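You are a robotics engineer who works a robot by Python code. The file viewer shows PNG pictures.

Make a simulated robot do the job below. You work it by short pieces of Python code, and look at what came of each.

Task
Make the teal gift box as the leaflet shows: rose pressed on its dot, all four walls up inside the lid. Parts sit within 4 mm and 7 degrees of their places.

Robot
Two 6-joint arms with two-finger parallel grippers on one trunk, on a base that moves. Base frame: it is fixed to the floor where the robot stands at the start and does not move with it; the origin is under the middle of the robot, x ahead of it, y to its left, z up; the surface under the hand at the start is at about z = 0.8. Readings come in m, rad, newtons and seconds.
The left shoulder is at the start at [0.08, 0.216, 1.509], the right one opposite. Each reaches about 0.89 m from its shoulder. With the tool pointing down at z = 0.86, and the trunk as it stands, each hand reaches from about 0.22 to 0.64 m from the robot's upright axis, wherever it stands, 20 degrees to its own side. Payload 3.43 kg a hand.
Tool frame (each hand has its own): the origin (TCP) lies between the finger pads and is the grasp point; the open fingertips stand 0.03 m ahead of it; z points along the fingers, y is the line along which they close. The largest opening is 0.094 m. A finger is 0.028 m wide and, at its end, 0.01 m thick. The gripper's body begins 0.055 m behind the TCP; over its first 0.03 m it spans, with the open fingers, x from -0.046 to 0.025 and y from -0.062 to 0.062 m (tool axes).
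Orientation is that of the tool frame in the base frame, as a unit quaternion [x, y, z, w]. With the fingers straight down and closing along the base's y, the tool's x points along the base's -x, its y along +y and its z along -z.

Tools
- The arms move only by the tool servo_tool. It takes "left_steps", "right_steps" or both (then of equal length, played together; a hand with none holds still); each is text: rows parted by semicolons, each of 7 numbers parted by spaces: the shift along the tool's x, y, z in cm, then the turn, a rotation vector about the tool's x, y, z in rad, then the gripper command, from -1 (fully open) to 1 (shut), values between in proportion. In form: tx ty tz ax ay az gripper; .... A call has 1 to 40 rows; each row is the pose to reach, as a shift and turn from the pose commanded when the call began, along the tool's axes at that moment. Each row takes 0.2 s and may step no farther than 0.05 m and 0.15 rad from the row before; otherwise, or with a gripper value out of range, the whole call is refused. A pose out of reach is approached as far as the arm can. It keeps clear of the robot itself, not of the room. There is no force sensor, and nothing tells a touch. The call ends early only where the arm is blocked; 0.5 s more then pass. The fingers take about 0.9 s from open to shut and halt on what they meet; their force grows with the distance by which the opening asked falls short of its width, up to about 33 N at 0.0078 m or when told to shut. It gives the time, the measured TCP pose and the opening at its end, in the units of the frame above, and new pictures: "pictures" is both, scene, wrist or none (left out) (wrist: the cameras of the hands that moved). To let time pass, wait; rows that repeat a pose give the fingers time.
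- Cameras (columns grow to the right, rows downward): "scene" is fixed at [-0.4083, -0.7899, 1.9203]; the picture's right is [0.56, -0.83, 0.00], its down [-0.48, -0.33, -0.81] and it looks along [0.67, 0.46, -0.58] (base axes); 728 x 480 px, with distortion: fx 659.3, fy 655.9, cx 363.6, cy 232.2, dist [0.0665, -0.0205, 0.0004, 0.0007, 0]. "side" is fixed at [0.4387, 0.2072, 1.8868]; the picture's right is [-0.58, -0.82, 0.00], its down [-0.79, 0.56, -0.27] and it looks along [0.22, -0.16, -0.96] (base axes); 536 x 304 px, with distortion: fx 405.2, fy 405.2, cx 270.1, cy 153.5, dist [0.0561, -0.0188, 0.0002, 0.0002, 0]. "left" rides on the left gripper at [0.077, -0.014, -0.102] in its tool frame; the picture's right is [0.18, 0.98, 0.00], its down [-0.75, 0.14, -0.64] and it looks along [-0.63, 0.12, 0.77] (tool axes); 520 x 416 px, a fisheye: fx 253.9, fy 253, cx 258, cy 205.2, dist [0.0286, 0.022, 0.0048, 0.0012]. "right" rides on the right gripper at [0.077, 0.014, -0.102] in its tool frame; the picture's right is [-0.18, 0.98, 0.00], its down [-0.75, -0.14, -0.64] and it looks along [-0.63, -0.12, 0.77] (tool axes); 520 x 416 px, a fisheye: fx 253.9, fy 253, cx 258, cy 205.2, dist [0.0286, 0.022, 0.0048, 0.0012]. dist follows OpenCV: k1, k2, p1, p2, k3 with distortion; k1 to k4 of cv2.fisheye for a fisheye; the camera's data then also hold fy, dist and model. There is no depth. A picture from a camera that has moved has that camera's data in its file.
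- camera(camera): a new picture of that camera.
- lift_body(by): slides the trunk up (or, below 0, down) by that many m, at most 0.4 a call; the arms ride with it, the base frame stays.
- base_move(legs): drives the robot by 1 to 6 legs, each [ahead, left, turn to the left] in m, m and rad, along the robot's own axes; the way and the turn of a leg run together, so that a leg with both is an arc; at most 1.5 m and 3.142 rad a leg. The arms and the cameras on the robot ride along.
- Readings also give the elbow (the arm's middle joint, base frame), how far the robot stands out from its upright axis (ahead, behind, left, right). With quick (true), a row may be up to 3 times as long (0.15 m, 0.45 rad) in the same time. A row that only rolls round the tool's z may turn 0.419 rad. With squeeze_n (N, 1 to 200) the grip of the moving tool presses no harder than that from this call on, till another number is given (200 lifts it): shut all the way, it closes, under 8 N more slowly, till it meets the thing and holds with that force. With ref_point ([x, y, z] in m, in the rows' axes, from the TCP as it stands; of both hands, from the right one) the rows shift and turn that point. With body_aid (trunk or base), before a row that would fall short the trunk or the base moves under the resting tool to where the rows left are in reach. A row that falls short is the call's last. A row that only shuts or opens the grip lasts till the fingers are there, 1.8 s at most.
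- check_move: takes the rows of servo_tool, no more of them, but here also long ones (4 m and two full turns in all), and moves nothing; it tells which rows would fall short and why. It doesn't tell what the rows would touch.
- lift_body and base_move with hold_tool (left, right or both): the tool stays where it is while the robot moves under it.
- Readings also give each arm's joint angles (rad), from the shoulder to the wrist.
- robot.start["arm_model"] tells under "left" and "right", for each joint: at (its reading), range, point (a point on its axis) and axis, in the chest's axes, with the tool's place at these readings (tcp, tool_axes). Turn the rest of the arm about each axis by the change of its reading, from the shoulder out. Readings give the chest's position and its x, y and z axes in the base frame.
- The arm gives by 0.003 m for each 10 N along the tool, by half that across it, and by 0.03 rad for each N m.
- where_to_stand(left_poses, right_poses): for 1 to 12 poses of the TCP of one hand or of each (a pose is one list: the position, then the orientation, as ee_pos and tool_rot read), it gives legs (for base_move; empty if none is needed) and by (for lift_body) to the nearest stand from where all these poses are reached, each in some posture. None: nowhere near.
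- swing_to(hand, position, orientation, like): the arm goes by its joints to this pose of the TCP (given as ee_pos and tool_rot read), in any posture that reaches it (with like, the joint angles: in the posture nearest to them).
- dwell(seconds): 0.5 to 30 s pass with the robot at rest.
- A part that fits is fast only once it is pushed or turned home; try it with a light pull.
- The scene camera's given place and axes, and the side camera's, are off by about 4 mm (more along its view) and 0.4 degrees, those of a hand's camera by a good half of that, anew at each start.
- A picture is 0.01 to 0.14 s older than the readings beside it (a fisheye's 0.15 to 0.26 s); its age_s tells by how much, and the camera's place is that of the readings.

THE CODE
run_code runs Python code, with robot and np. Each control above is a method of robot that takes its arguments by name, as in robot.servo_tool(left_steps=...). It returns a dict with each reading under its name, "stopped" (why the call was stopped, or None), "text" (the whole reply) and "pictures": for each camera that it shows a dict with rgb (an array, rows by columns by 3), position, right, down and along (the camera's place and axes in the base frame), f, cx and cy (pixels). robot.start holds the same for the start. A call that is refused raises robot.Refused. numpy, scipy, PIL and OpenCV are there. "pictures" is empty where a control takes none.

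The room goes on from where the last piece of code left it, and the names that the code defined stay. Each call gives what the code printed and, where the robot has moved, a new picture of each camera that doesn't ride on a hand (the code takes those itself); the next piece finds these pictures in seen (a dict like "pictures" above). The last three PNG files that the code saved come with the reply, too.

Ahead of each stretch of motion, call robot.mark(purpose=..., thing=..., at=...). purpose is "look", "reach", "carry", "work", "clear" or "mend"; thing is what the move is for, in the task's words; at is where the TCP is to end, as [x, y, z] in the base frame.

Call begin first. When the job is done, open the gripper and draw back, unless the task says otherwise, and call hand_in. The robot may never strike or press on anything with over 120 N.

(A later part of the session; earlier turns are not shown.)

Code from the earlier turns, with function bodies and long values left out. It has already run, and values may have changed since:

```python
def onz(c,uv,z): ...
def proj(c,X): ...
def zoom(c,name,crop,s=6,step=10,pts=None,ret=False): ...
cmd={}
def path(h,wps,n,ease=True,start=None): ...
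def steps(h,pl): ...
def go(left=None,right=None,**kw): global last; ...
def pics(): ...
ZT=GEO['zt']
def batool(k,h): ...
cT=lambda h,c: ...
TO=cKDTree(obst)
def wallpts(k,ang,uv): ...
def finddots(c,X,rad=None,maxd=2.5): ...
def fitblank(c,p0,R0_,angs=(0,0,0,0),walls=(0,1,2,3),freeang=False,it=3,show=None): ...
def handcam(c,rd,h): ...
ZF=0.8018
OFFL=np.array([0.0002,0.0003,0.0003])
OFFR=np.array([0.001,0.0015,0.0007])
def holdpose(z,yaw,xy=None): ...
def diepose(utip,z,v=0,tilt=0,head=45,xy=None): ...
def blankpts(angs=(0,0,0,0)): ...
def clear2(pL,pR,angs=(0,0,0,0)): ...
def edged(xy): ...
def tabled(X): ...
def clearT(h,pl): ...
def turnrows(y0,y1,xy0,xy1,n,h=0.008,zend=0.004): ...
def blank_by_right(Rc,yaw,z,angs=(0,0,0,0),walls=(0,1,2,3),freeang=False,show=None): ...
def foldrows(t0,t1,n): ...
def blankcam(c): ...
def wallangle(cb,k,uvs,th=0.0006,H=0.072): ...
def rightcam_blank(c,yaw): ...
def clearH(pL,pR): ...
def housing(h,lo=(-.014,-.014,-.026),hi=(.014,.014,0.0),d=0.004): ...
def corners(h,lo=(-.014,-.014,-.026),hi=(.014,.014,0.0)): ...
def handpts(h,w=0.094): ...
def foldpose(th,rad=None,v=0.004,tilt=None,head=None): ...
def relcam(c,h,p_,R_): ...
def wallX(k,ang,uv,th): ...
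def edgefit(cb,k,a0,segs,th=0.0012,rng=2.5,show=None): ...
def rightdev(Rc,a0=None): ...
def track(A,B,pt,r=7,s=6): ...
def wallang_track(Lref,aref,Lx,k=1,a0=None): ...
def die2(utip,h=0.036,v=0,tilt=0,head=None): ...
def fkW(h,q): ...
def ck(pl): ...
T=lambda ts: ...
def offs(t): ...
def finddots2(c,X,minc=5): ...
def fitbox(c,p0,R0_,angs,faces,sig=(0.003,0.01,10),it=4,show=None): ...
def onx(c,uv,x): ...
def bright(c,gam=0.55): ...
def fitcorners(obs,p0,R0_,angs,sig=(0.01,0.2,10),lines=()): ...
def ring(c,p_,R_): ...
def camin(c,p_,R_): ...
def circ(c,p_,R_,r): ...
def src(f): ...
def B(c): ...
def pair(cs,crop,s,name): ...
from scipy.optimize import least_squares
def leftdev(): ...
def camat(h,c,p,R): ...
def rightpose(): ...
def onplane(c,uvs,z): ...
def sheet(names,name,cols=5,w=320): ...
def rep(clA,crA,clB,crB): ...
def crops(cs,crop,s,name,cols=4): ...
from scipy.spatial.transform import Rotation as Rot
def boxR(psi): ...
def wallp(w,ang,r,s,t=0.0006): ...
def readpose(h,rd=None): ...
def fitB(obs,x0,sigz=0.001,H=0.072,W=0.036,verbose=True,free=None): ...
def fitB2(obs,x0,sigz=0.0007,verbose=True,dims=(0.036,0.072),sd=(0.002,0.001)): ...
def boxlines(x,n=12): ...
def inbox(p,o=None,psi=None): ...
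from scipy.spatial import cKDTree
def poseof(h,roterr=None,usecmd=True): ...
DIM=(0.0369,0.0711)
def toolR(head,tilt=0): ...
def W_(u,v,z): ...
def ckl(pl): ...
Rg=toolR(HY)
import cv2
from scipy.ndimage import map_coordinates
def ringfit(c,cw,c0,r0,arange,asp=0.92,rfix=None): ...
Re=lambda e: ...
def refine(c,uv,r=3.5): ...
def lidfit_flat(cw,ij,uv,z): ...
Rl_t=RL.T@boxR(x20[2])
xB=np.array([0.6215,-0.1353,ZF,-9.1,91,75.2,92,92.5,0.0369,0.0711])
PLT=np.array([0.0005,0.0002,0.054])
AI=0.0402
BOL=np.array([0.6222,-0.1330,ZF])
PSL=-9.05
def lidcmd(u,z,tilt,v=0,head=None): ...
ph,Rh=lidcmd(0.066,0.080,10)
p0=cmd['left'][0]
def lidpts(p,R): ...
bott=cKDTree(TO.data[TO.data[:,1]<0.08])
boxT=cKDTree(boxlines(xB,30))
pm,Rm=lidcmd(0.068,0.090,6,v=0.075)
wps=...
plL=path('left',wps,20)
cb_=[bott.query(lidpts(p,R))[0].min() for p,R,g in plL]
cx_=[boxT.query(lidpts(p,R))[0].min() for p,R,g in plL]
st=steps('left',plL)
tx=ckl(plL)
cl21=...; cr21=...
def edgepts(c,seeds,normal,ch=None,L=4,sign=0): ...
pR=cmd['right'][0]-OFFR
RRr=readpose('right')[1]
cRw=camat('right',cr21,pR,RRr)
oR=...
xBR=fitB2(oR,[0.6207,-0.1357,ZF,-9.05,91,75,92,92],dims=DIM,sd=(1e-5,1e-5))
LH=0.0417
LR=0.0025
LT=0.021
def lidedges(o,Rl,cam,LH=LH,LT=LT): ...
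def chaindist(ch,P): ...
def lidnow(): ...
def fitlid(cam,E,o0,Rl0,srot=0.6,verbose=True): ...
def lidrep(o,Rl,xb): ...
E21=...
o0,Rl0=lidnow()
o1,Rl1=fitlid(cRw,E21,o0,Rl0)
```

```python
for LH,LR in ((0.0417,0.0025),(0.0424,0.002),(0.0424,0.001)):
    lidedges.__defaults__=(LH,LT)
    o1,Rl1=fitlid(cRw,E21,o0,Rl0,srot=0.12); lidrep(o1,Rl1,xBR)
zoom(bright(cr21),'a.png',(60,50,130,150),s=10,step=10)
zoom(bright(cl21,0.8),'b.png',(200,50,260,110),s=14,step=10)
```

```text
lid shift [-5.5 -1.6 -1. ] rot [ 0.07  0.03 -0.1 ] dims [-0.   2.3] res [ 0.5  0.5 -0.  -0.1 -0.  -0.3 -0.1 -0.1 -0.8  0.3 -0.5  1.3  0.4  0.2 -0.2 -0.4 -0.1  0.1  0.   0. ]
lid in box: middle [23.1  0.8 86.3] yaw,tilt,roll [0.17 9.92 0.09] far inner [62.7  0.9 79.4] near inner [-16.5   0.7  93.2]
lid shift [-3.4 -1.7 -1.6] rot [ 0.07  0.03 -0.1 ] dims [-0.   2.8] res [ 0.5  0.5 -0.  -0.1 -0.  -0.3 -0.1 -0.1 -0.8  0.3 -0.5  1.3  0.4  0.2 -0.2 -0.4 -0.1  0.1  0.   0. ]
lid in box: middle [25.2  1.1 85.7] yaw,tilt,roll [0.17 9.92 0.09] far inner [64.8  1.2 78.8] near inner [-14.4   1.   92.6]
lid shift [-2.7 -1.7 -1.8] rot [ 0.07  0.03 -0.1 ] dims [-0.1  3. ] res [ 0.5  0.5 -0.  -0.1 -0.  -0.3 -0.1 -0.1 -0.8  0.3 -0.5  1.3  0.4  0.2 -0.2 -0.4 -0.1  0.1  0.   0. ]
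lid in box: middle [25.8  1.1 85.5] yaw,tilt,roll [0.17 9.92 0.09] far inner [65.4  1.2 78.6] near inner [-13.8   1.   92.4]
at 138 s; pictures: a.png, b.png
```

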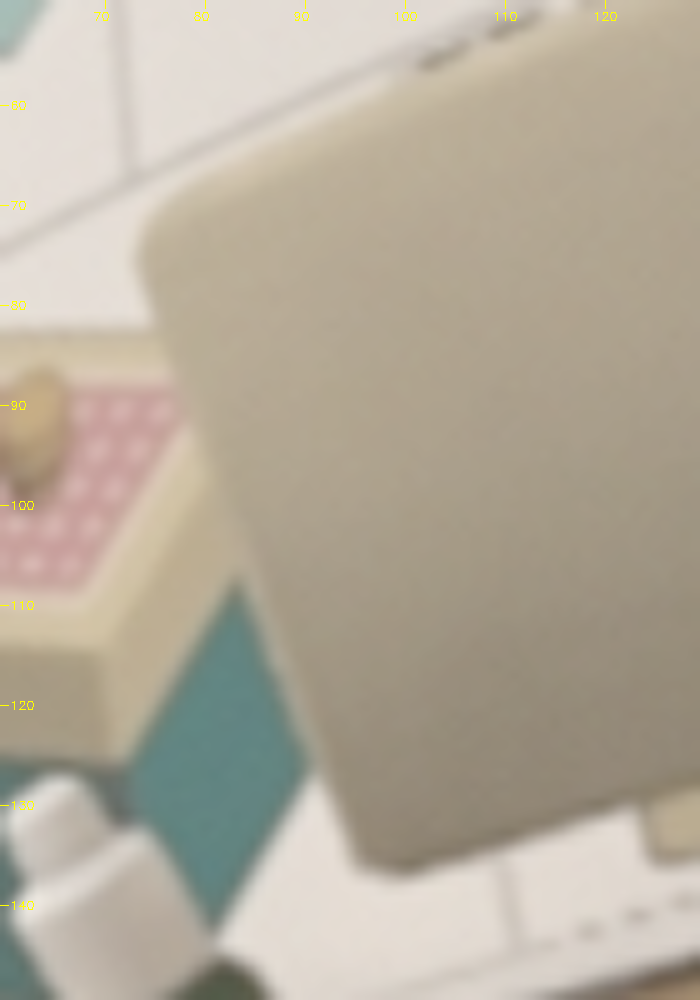

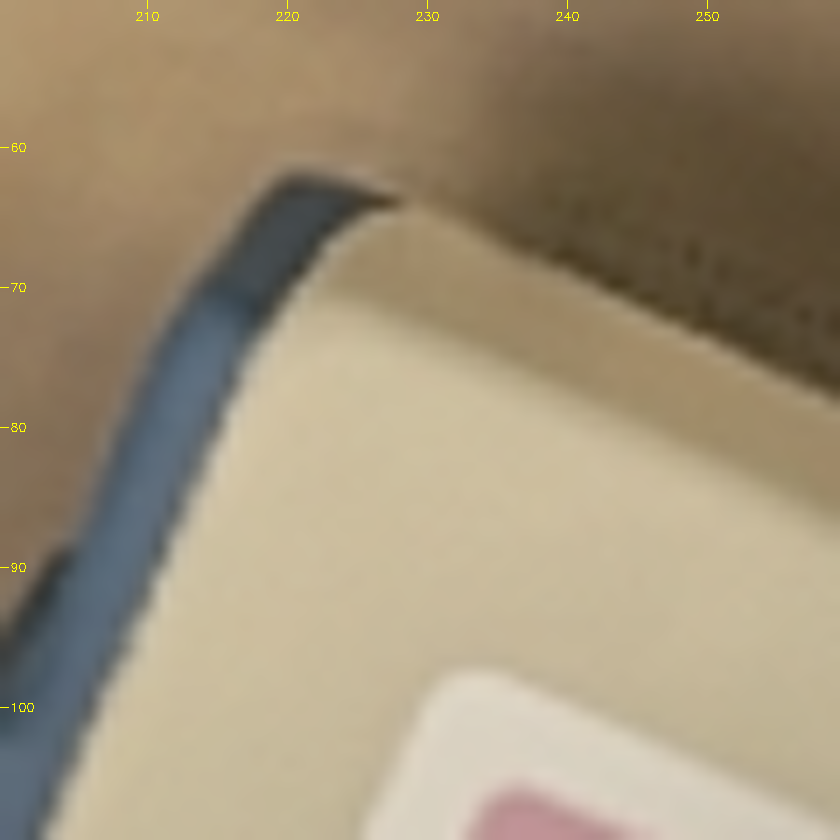

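```python
LH,LR,LT=0.042,0.002,0.0235; lidedges.__defaults__=(LH,LT); AI=0.0402
VV=-0.0009
seq=[(0.067,0.076),(0.068,0.070),(0.068,0.0655),(0.066,0.0637),(0.061,0.0635),(0.055,0.0635),(0.049,0.0635),(0.0445,0.0635),(0.042,0.0635),(0.0415,0.0635),(0.0415,0.0635),(0.0415,0.0635)]
plL=[(*lidcmd(u,z,10,v=VV),1.0) for u,z in seq]
robot.mark(purpose='work',thing='far wall up, inside the lid',at=[float(x) for x in plL[-1][0]])
r=go(left=plL)
cl22,cr22=pics()
print('lid in hand',track(cl21,cl22,(258,128),r=8,s=6),track(cl21,cl22,(305,151),r=8,s=6))
zoom(bright(cr22),'a.png',(40,20,460,290),s=4,step=20)
zoom(bright(cl22,0.7),'b.png',(130,20,400,260),s=5,step=10)
```

```text
t 140.4 stopped None
left cmd [ 0.6329 -0.1353  0.9259] read [ 0.6322 -0.1349  0.9261] rot err [ 0.0004 -0.002   0.0012] w 0.0161
lid in hand [0.15 0.05] [0.05 0.05]
at 140 s; pictures: scene, side, a.png, b.png
```

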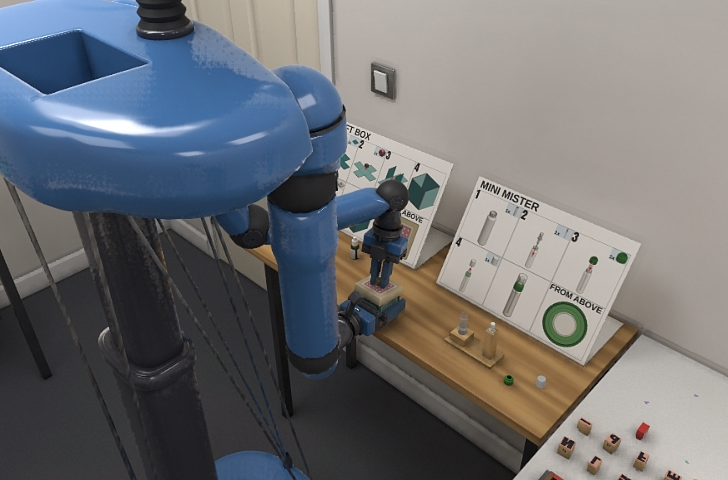

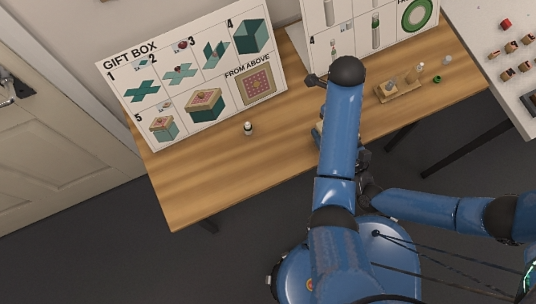

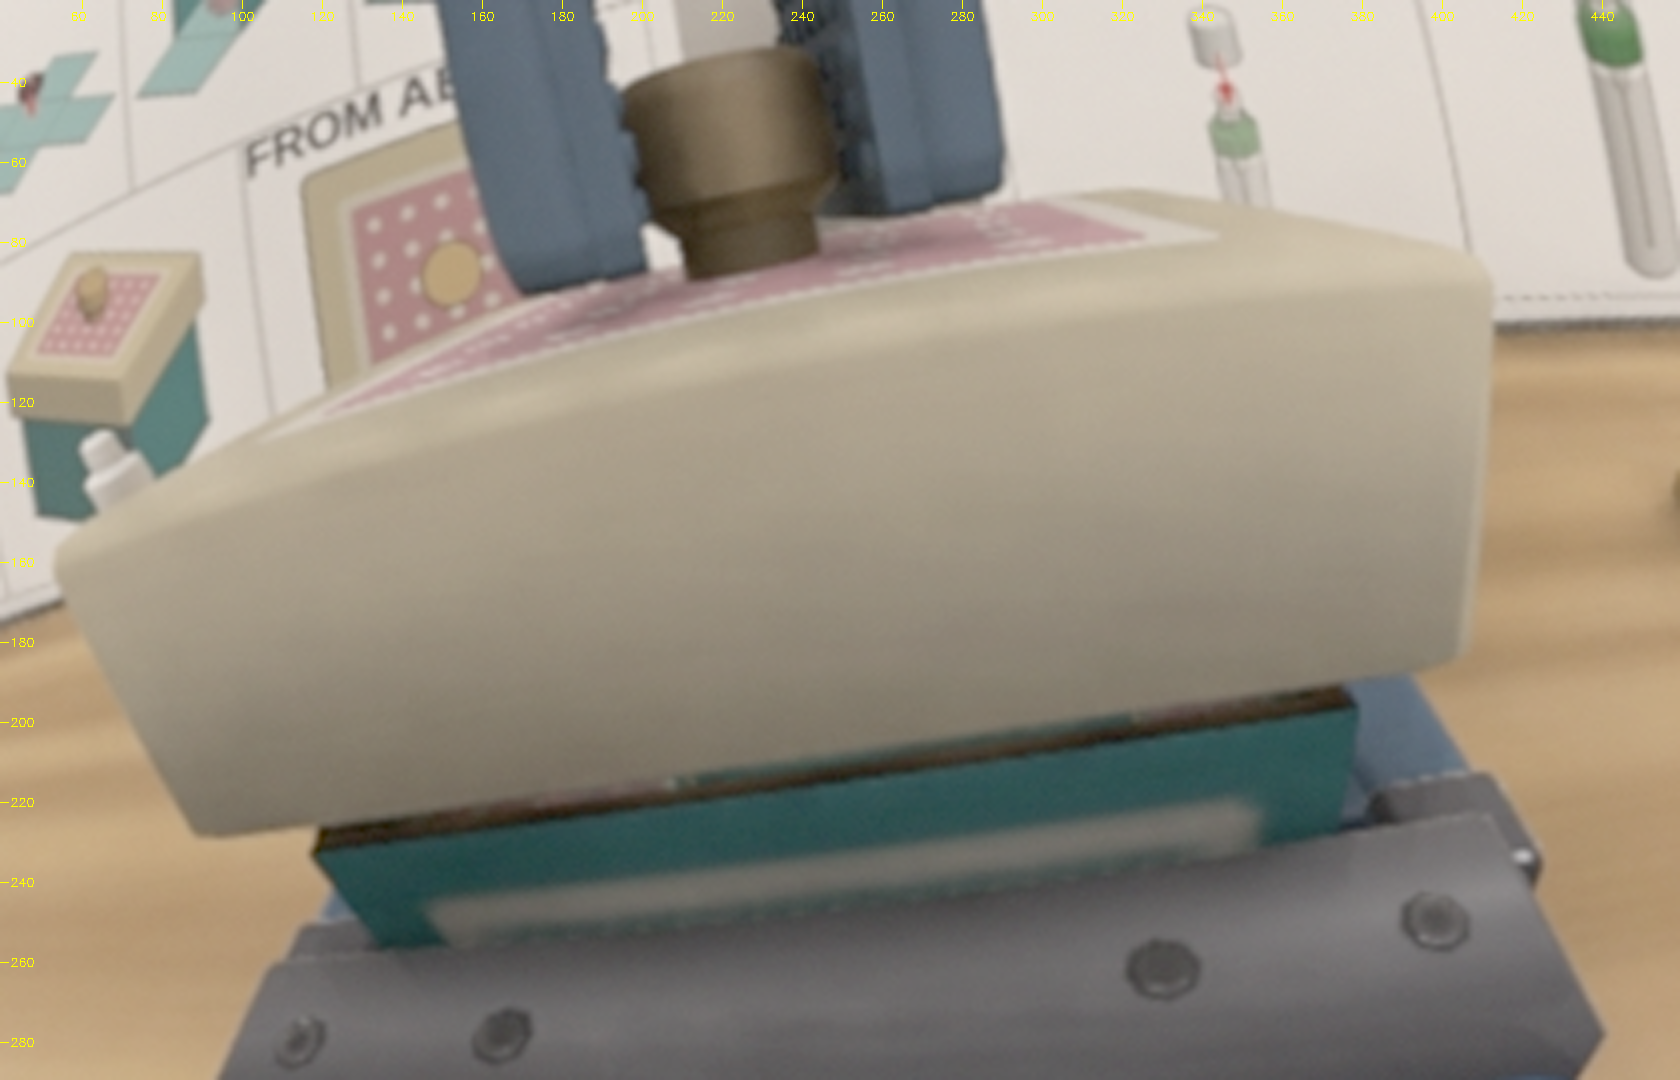

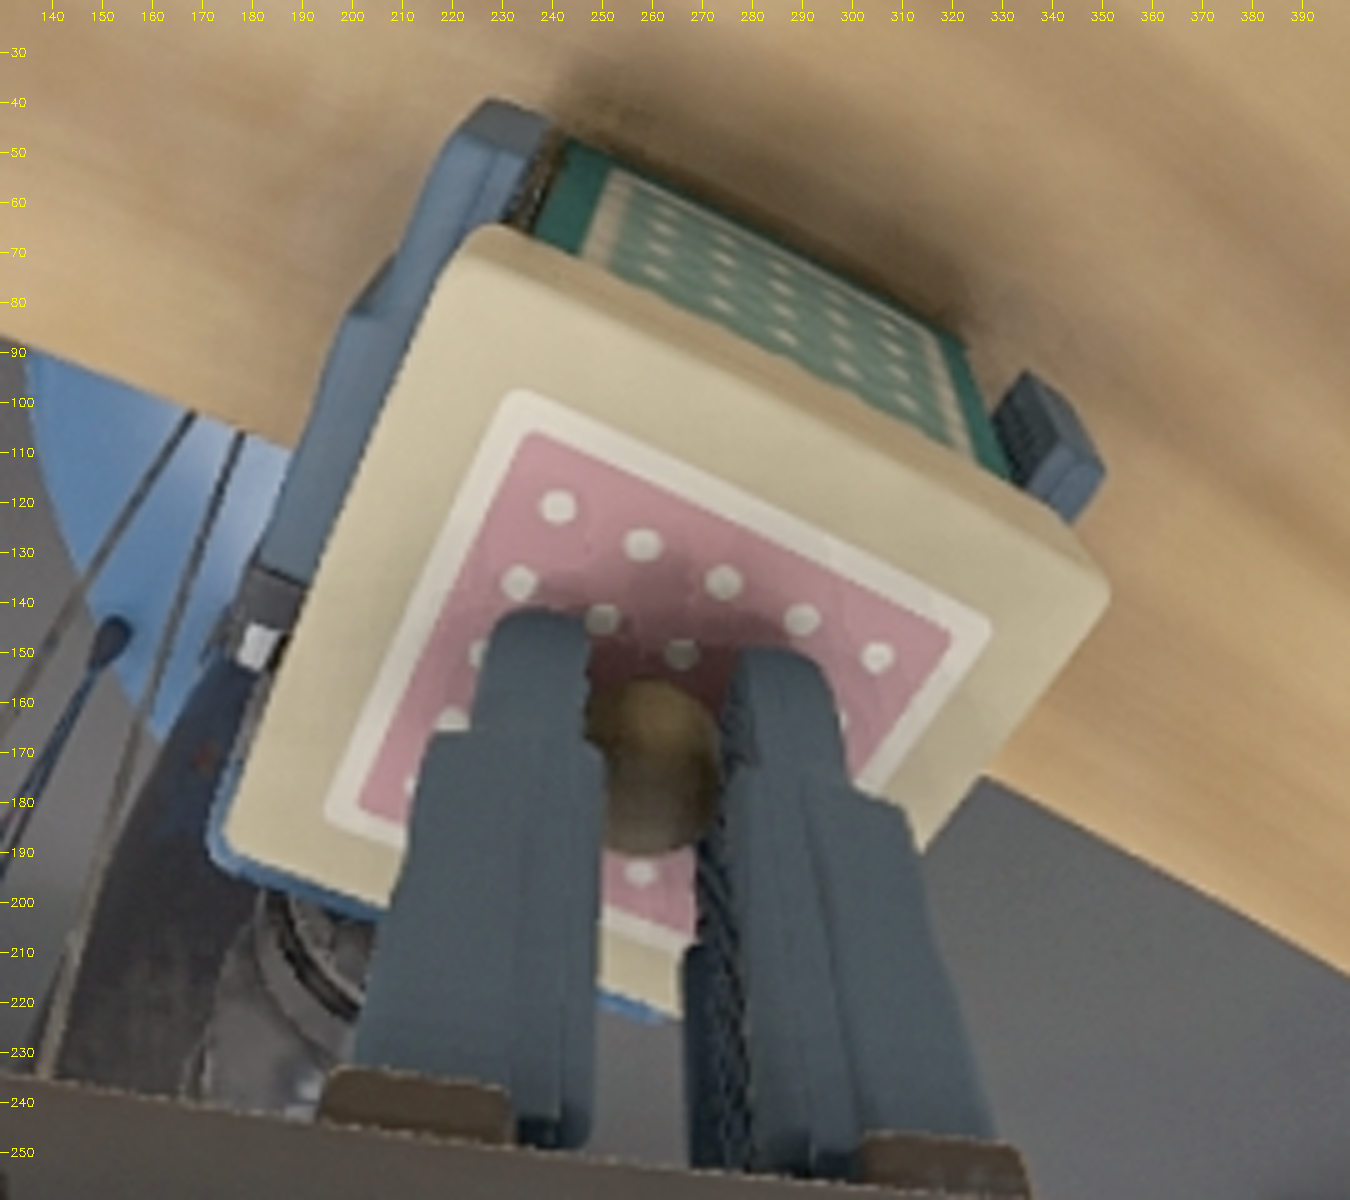

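```python
cRw=camat('right',cr22,cmd['right'][0]-OFFR,readpose('right')[1])
E22={'bottom':edgepts(cr22,[(102,228.2),(110,227.2),(385,187.6),(395,186.2),(250,207.3),(290,201.6)],(0.13,1),L=1.8),
     'left':edgepts(cr22,[(59,175),(67,190),(75,204),(83,218.5)],(-1,0.55),L=3),
     'right':edgepts(cr22,[(411.8,108),(410.8,128),(409.3,148),(407.5,168)],(1,0.07),L=3)}
o0,Rl0=lidnow(); o2,Rl2=fitlid(cRw,E22,o0,Rl0,srot=0.15); lidrep(o2,Rl2,xBR)
print('near wall moved',track(cr21,cr22,(152,247),r=7,s=6),track(cr21,cr22,(350,224),r=7,s=6))
print('near wall outer top u',wallp('near',xBR[4],0.0711,0,0.0015))
# far wall seen by the left camera
pL=cmd['left'][0]-OFFL; cLw=camat('left',cl22,pL,readpose('left')[1])
for nm,uv in {'foot L':(242.7,47.3),'foot R':(322.3,88)}.items():
    X=np.array(onz(cLw,uv,ZT)).ravel(); print(nm,boxR(PSL).T@(X-BOL))
zoom(bright(cr22),'a.png',(40,60,460,290),s=4,step=20,pts=np.vstack([v[::3] for v in lidedges(o2,Rl2,cRw).values()]+[proj(cRw,boxlines(xBR,8)[:32])]))
```

```text
lid shift [-4.  -1.3 -0.9] rot [ 0.05 -0.11  0.06] dims [0. 0.] res [-0.  -0.   0.4 -0.1 -0.1 -0.  -0.3  0.3  0.  -0.   1.   1.  -1.7 -1.7]
lid in box: middle [-0.   0.3 70. ] yaw,tilt,roll [0.32 9.79 0.1 ] far inner [39.6  0.5 63.1] near inner [-39.6   0.1  76.8]
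near wall moved [0.35 0.35] [0.35 0.45]
near wall outer top u [-0.0374  0.      0.0711]
foot L [ 0.0395  0.0365 -0.0008]
foot R [ 0.0403 -0.0387 -0.0008]
at 140 s; pictures: a.png
```

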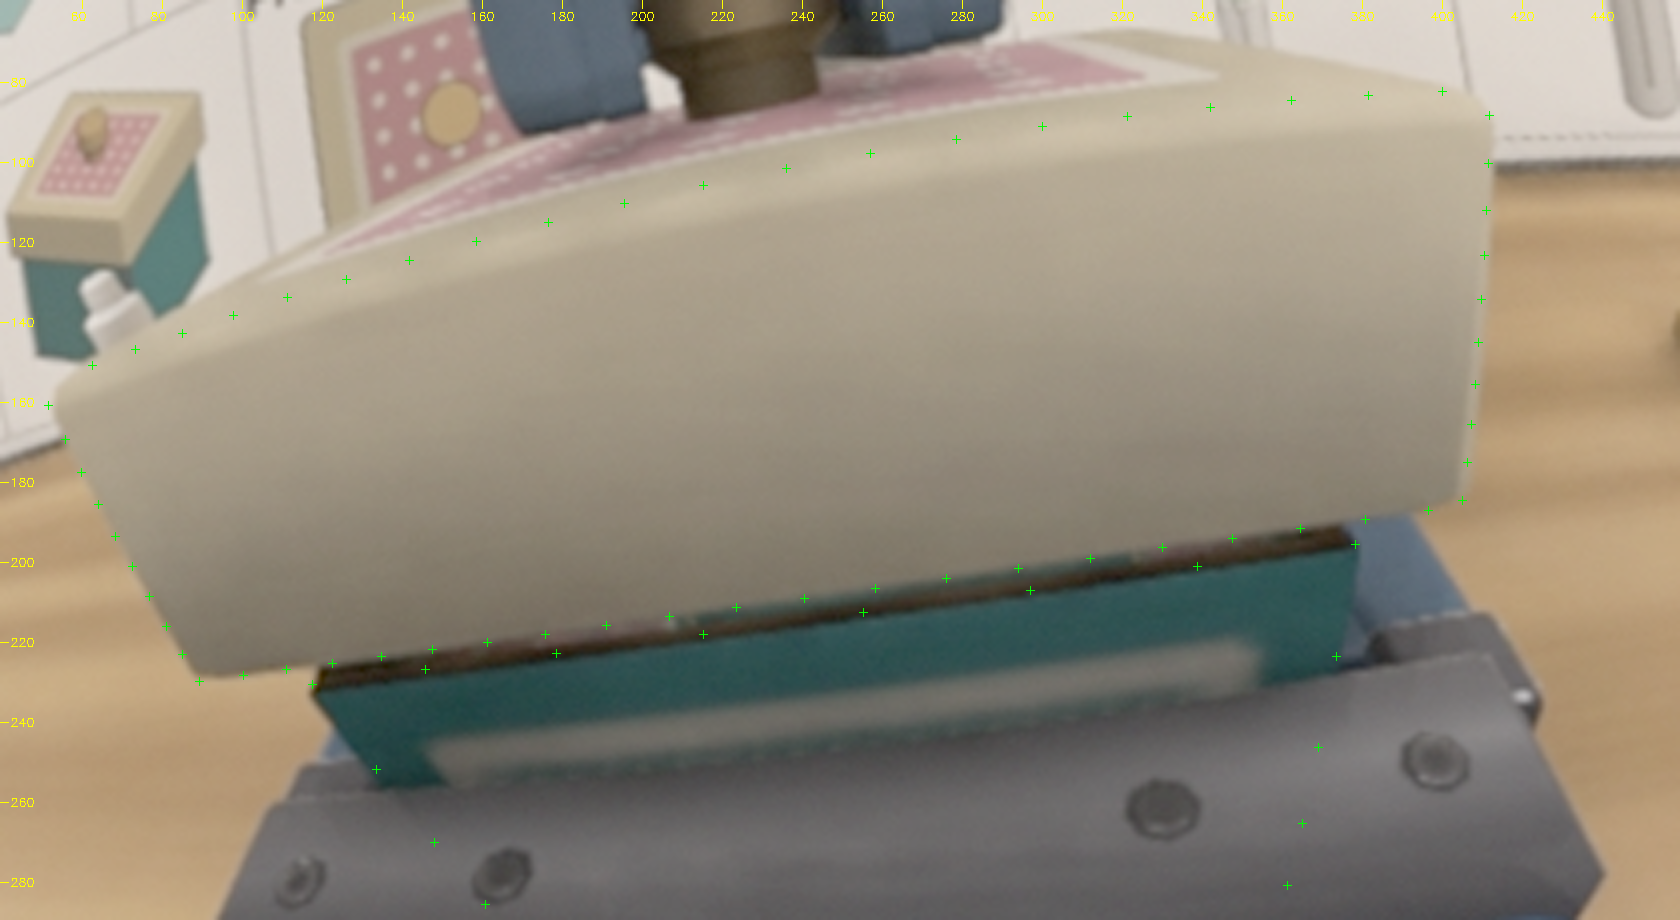

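```python
VV=-0.0011
seq=[(0.0414,0.0637,8.8),(0.0413,0.064,7),(0.0413,0.0643,5),(0.0415,0.0645,3),(0.0418,0.0647,1.2),(0.042,0.0647,0.2),(0.042,0.0647,0.2),(0.042,0.0647,0.2)]
plL=[(*lidcmd(u,z,t,v=VV),1.0) for u,z,t in seq]
robot.mark(purpose='carry',thing='lid over the four walls',at=[float(x) for x in plL[-1][0]])
r=go(left=plL)
cl23,cr23=pics()
print('lid in hand',track(cl21,cl23,(258,128),r=8,s=6),track(cl21,cl23,(305,151),r=8,s=6))
zoom(bright(cr23),'a.png',(40,40,460,310),s=4,step=20)
zoom(bright(cl23,0.7),'b.png',(130,20,400,260),s=5,step=10)
```

```text
t 142.1 stopped None
left cmd [ 0.6237 -0.1341  0.9209] read [ 0.623  -0.1339  0.9195] rot err [-0.0007 -0.0013  0.0006] w 0.0161
lid in hand [0.05 0.05] [0.05 0.05]
at 142 s; pictures: scene, side, a.png, b.png
```

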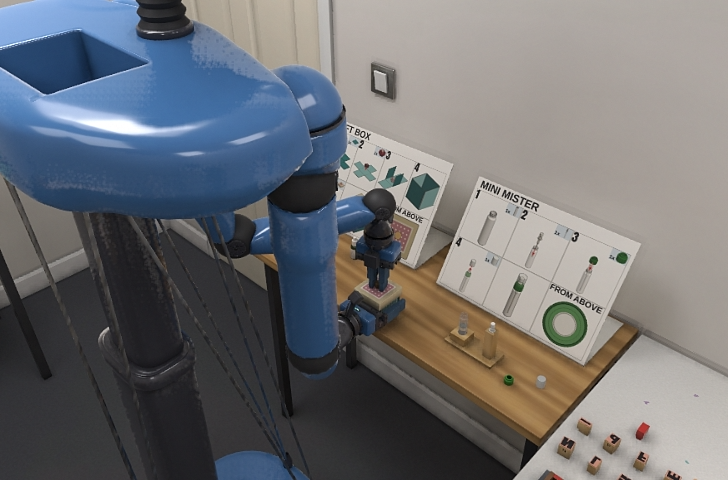

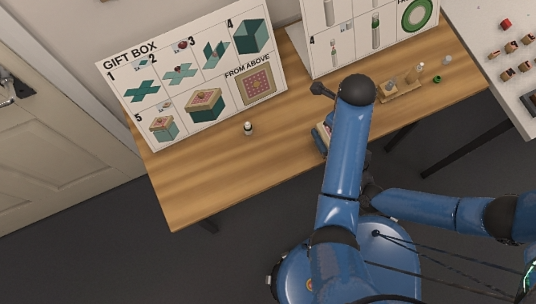

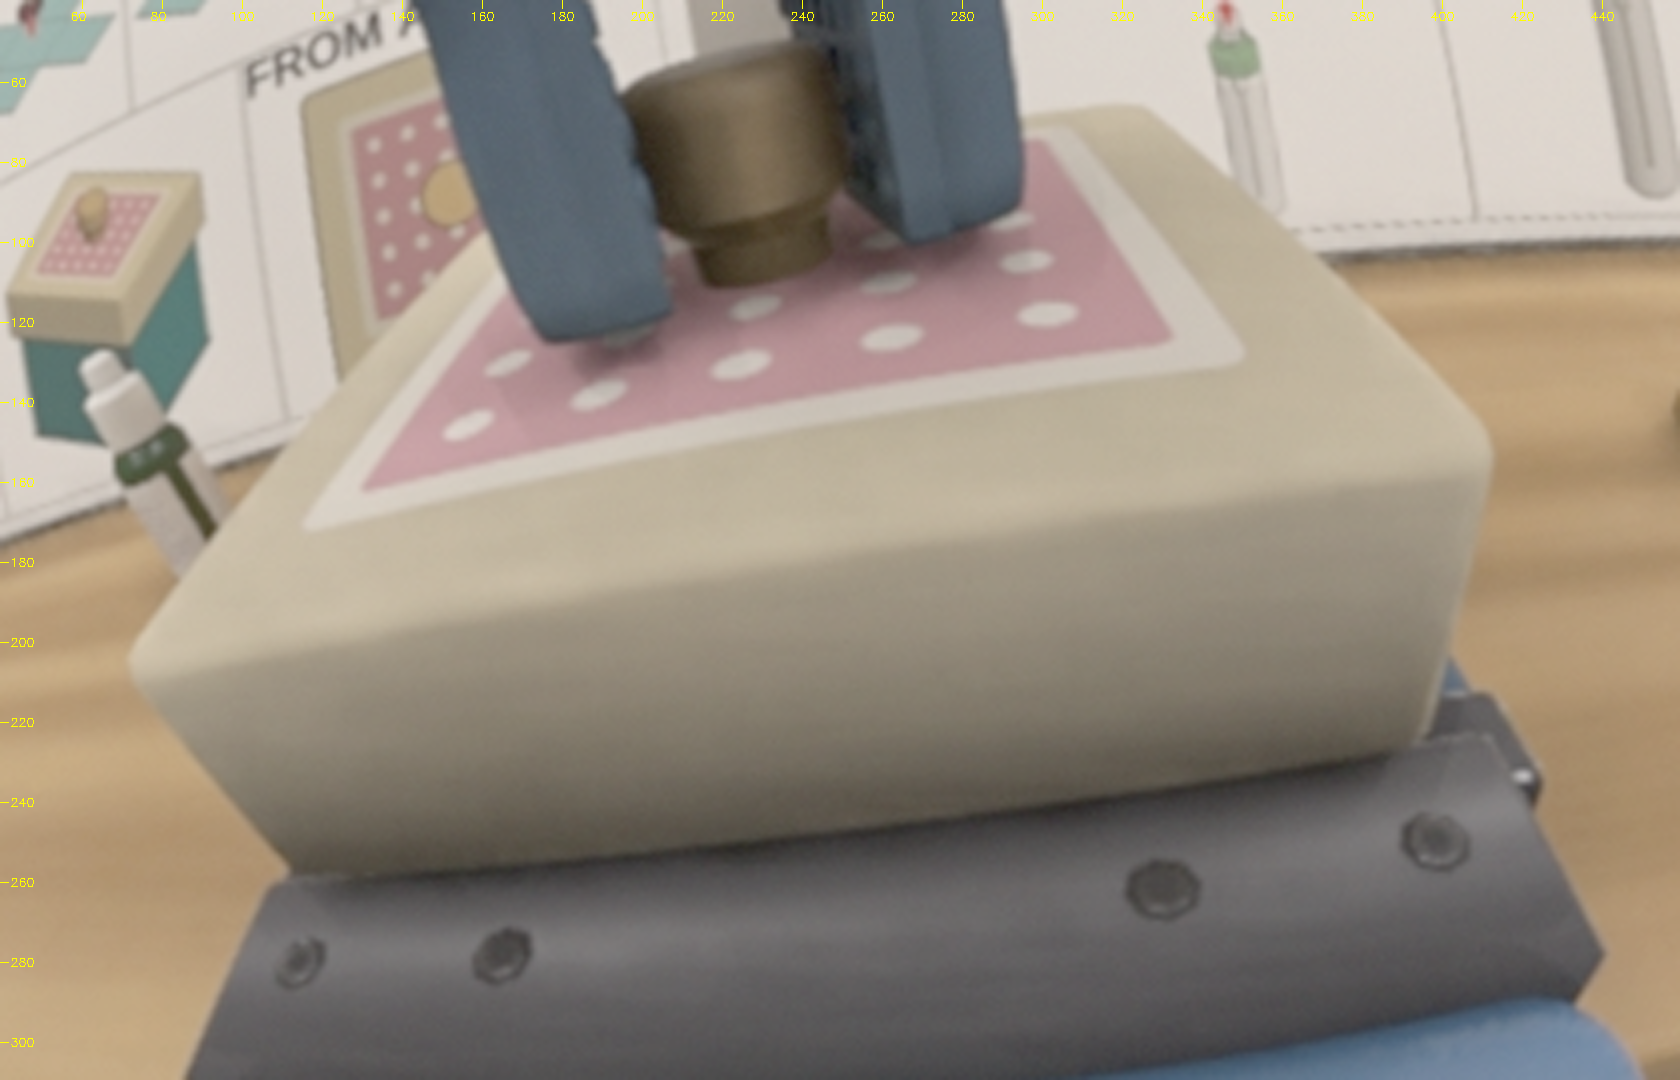

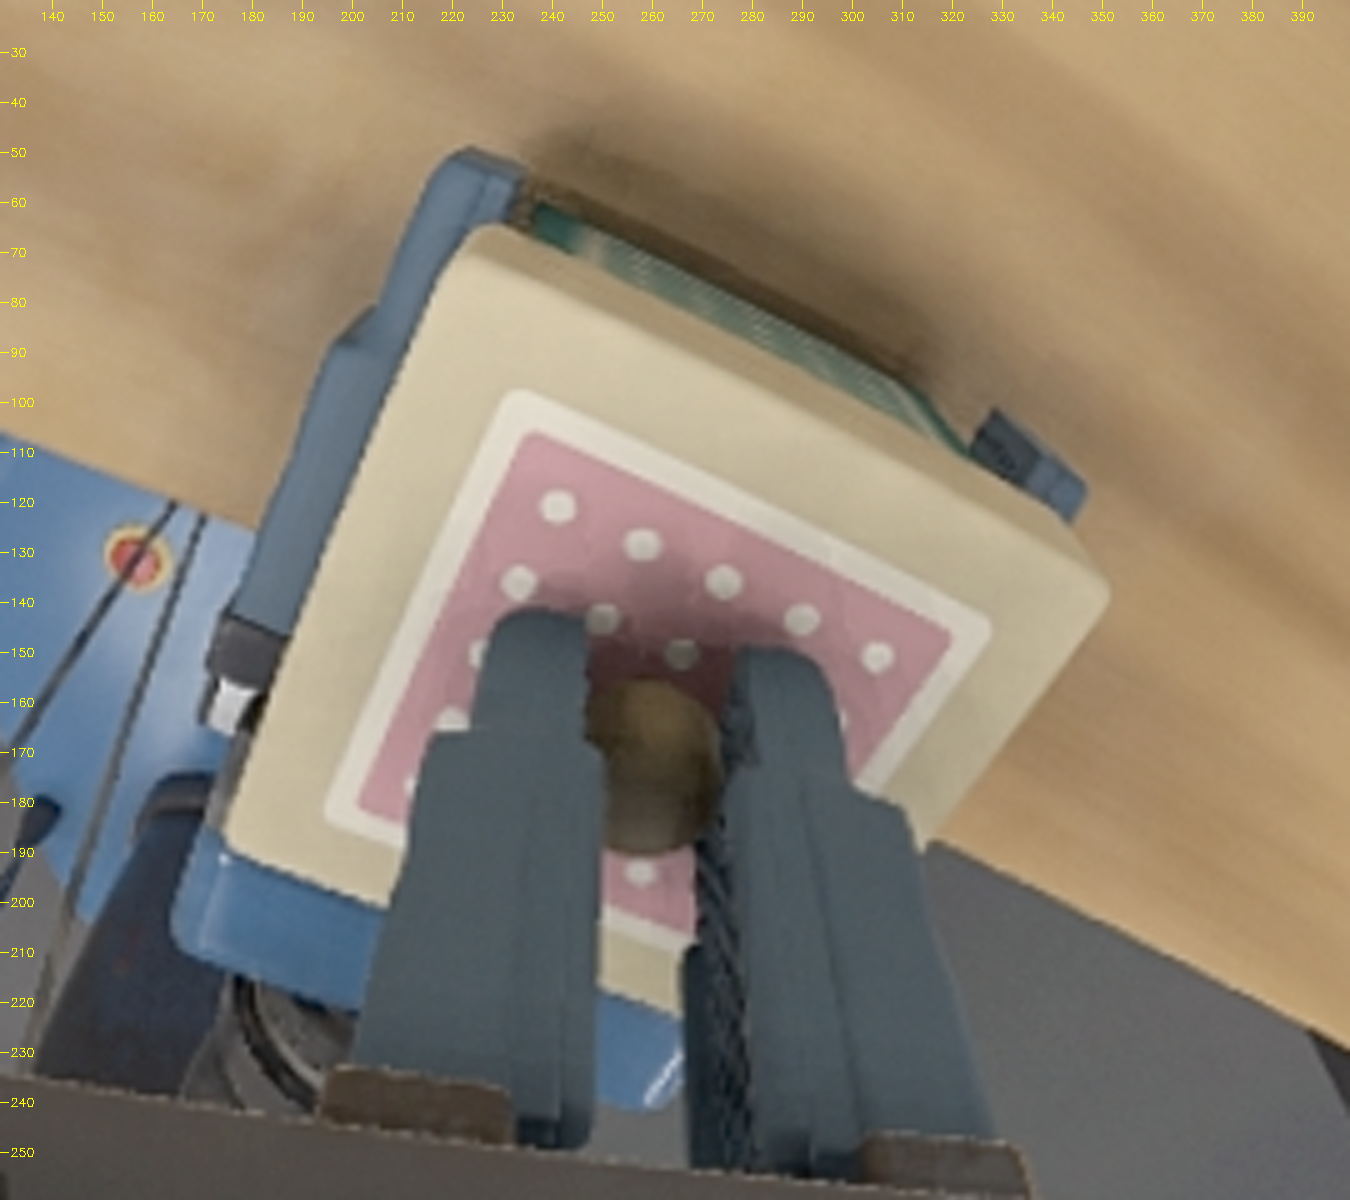

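```python
pR_,RR_,gR_=cmd['right']
pb_,Rb_=die2(-0.026,tilt=2.0)[:2]
plR=[(pR_,RR_,-1.0)]+path('right',[(1,pb_,Rb_,-1.0)],8,start=(pR_,RR_,-1.0))
print([round(g,2) for _,_,g in plR]); tx=ck(plR); print(tx, np.round(clearT('right',plR),3))
if 'every row' in tx:
    robot.mark(purpose='clear',thing='box walls',at=[float(x) for x in pb_])
    r=go(right=plR+[plR[-1]],squeeze_n=200)
    cl24,cr24=pics()
    print('lid in hand',track(cl21,cl24,(258,128),r=8,s=6),track(cl21,cl24,(305,151),r=8,s=6))
    zoom(bright(cr24),'a.png',(110,30,400,270),s=5,step=20)
    zoom(bright(cl24,0.7),'b.png',(130,20,400,260),s=4,step=10)
```

```text
[-1.0, -1.0, -1.0, -1.0, -1.0, -1.0, -1.0, -1.0, -1.0]
every row is in reach [0.008 0.013 0.018 0.02  0.02  0.02  0.02  0.02  0.02 ]
t 144.7 stopped None
right cmd [ 0.5654 -0.1252  0.8366] read [ 0.5641 -0.1247  0.8351] rot err [-0.0006  0.0061 -0.0042] w 0.0936
lid in hand [0.15 0.05] [0.05 0.05]
at 145 s; pictures: scene, side, a.png, b.png
```

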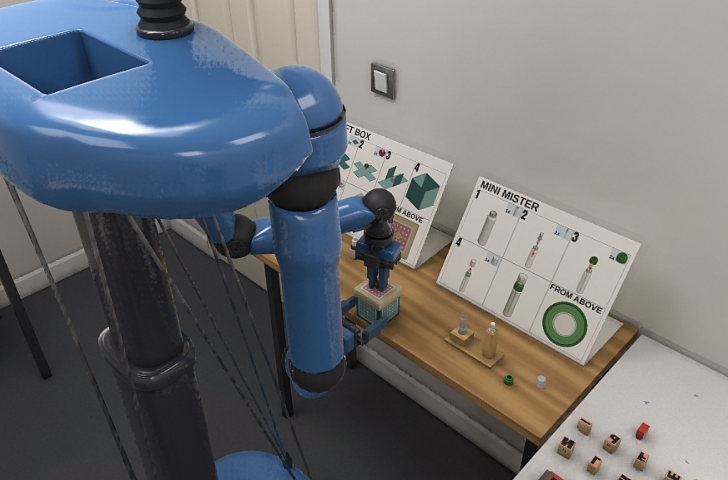

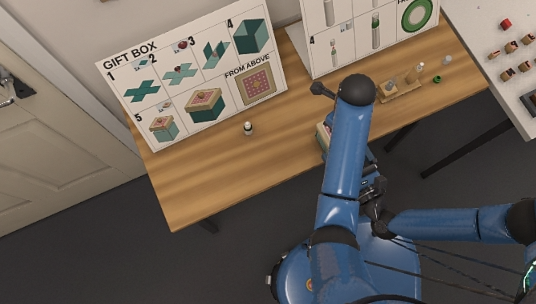

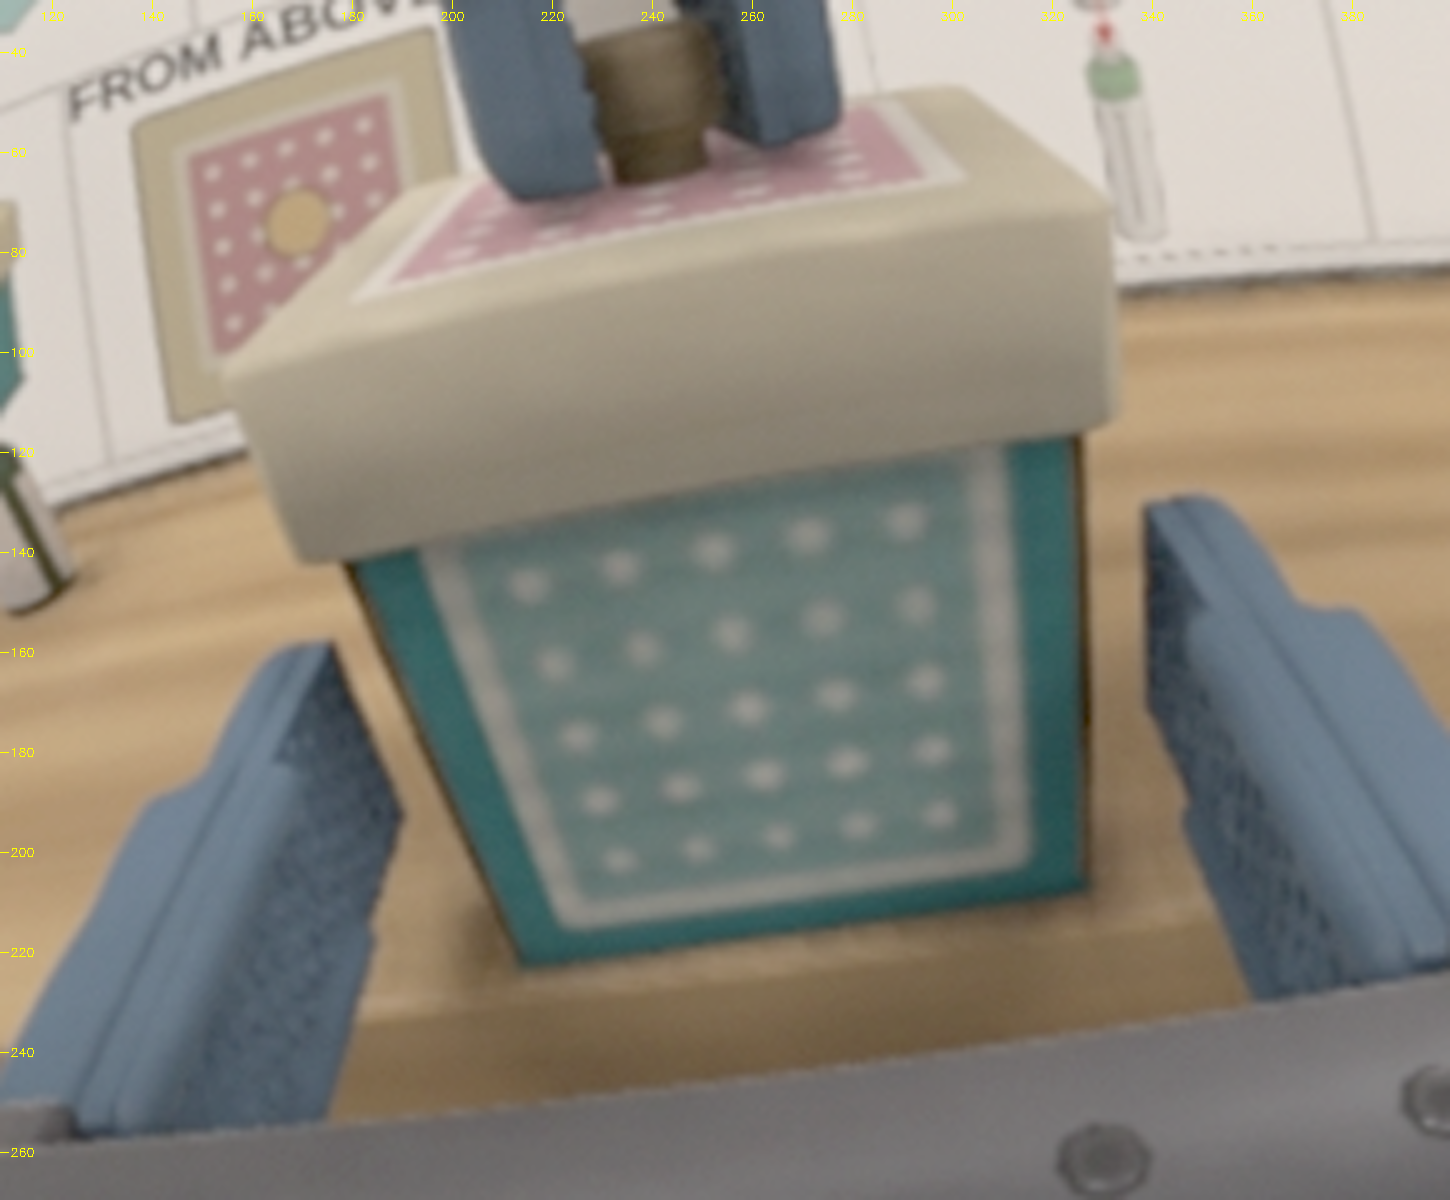

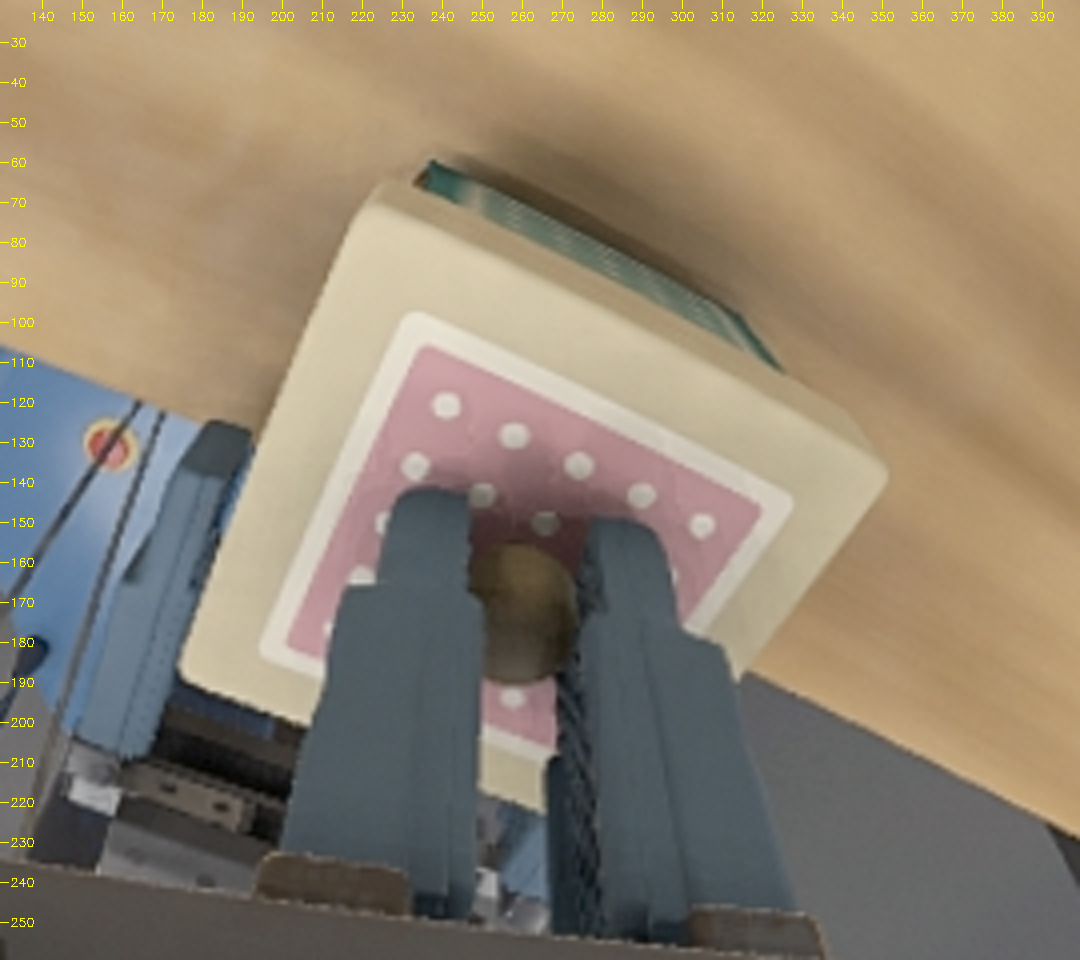

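```python
seq=[0.0625,0.058,0.0535,0.050,0.047,0.045,0.045,0.045,0.045]
plL=[(*lidcmd(0.042,z,0.1,v=VV),1.0) for z in seq]
robot.mark(purpose='work',thing='lid pressed home',at=[float(x) for x in plL[-1][0]])
r=go(left=plL)
cl25,cr25=pics()
print('lid in hand',track(cl21,cl25,(258,128),r=8,s=6),track(cl21,cl25,(305,151),r=8,s=6))
print('near wall',track(cr24,cr25,(263,185),r=10,s=6))
print('rim bottom by reading',(r['left_ee_pos'][2]-0.054-ZF))
zoom(bright(cr25),'a.png',(110,30,400,270),s=5,step=20)
```

```text
t 146.6 stopped None
left cmd [ 0.6236 -0.1341  0.9012] read [ 0.6238 -0.1335  0.9082] rot err [-0.0003 -0.0016  0.0006] w 0.0161
lid in hand [0.05 0.05] [-0.05 -0.05]
near wall [-1.55 -3.45]
rim bottom by reading 0.0524
at 147 s; pictures: scene, side, a.png
```

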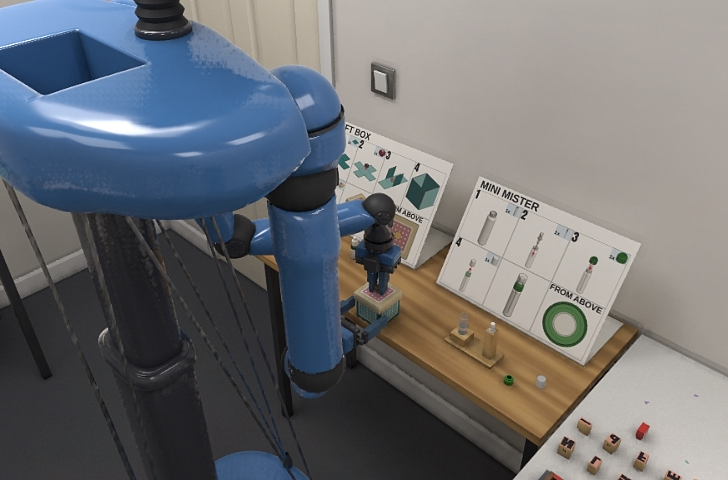

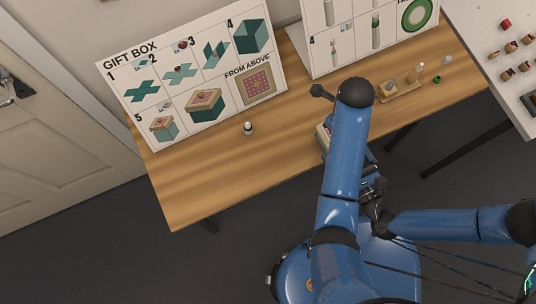

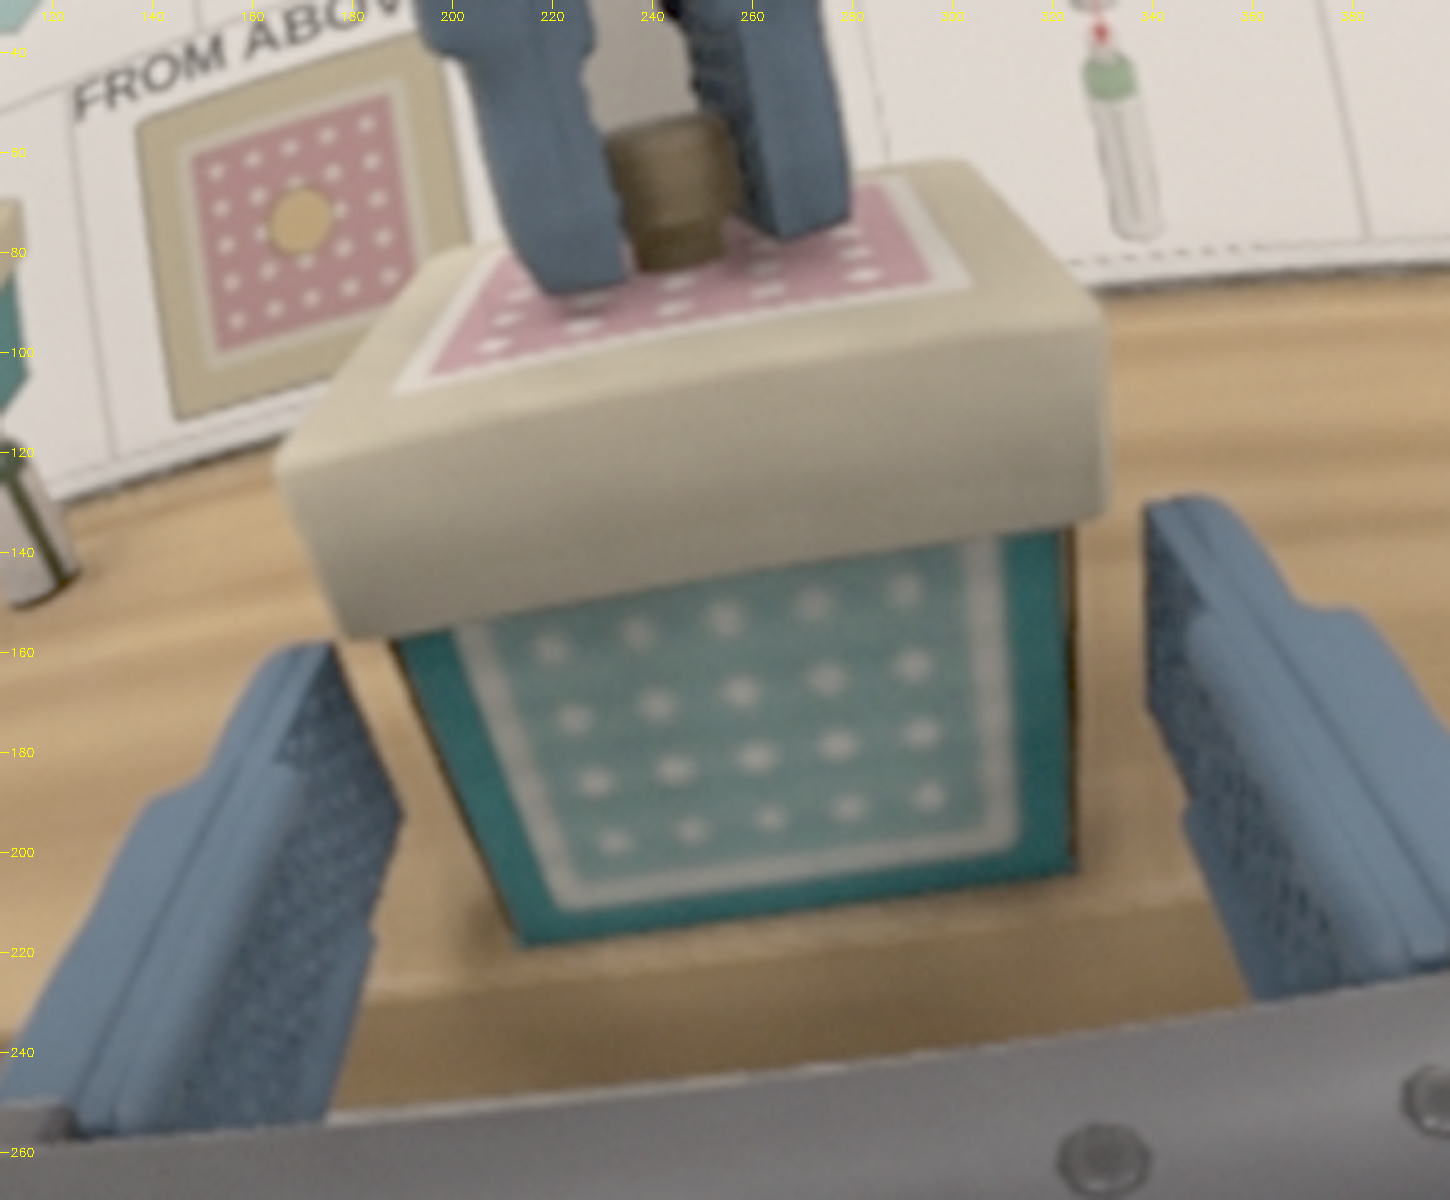

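```python
def measure(cr_,foot,E,cam=None):
    cam=cam or camat('right',cr_,cmd['right'][0]-OFFR,readpose('right')[1])
    X=[np.array(onz(cam,uv,ZT)).ravel() for uv in foot]
    mid=(X[0]+X[1])/2; d=X[0]-X[1]; psi=np.degrees(np.arctan2(d[1],d[0]))-90
    print('foot width %.1f psi %.1f'%(np.linalg.norm(d)*1000,psi))
    xb=np.r_[mid[:2]+boxR(psi)[:2,0]*0.0395,ZF,psi]
    o0,Rl0=lidnow(); o0[2]=ZF+0.052
    o,Rl=fitlid(cam,E,o0,Rl0,srot=0.5); lidrep(o,Rl,xb); return cam,xb,o,Rl
E25={'bottom':edgepts(cr25,[(184,157.2),(195,156),(230,150),(270,142.6),(315,135.2),(326,133.5)],(0.16,1),L=2),
     'left':edgepts(cr25,[(166.5,128),(170.5,138),(174,147)],(-1,0.4),L=2.5),
     'right':edgepts(cr25,[(331,102),(331.3,114),(331.3,126)],(1,0),L=2.5)}
cam,xb25,o25,Rl25=measure(cr25,[(213.3,219.3),(324.7,204.3)],E25)
zoom(bright(cr25),'a.png',(140,50,360,240),s=6,step=20,pts=np.vstack([v[::3] for v in lidedges(o25,Rl25,cam).values()]))
```

```text
foot width 75.2 psi -9.4
lid shift [ 0.2 -1.  -0.9] rot [ 0.12 -0.15  0.18] dims [-0. -0.] res [-0.4 -0.   0.2  0.4 -0.1 -0.1 -0.2  0.4 -0.1  2.3 -0.2 -0.4]
lid in box: middle [-0.1  0.7 51.1] yaw,tilt,roll [ 0.59 -0.14  0.11] far inner [40.1  1.1 51.2] near inner [-40.3   0.3  51. ]
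at 147 s; pictures: a.png
```

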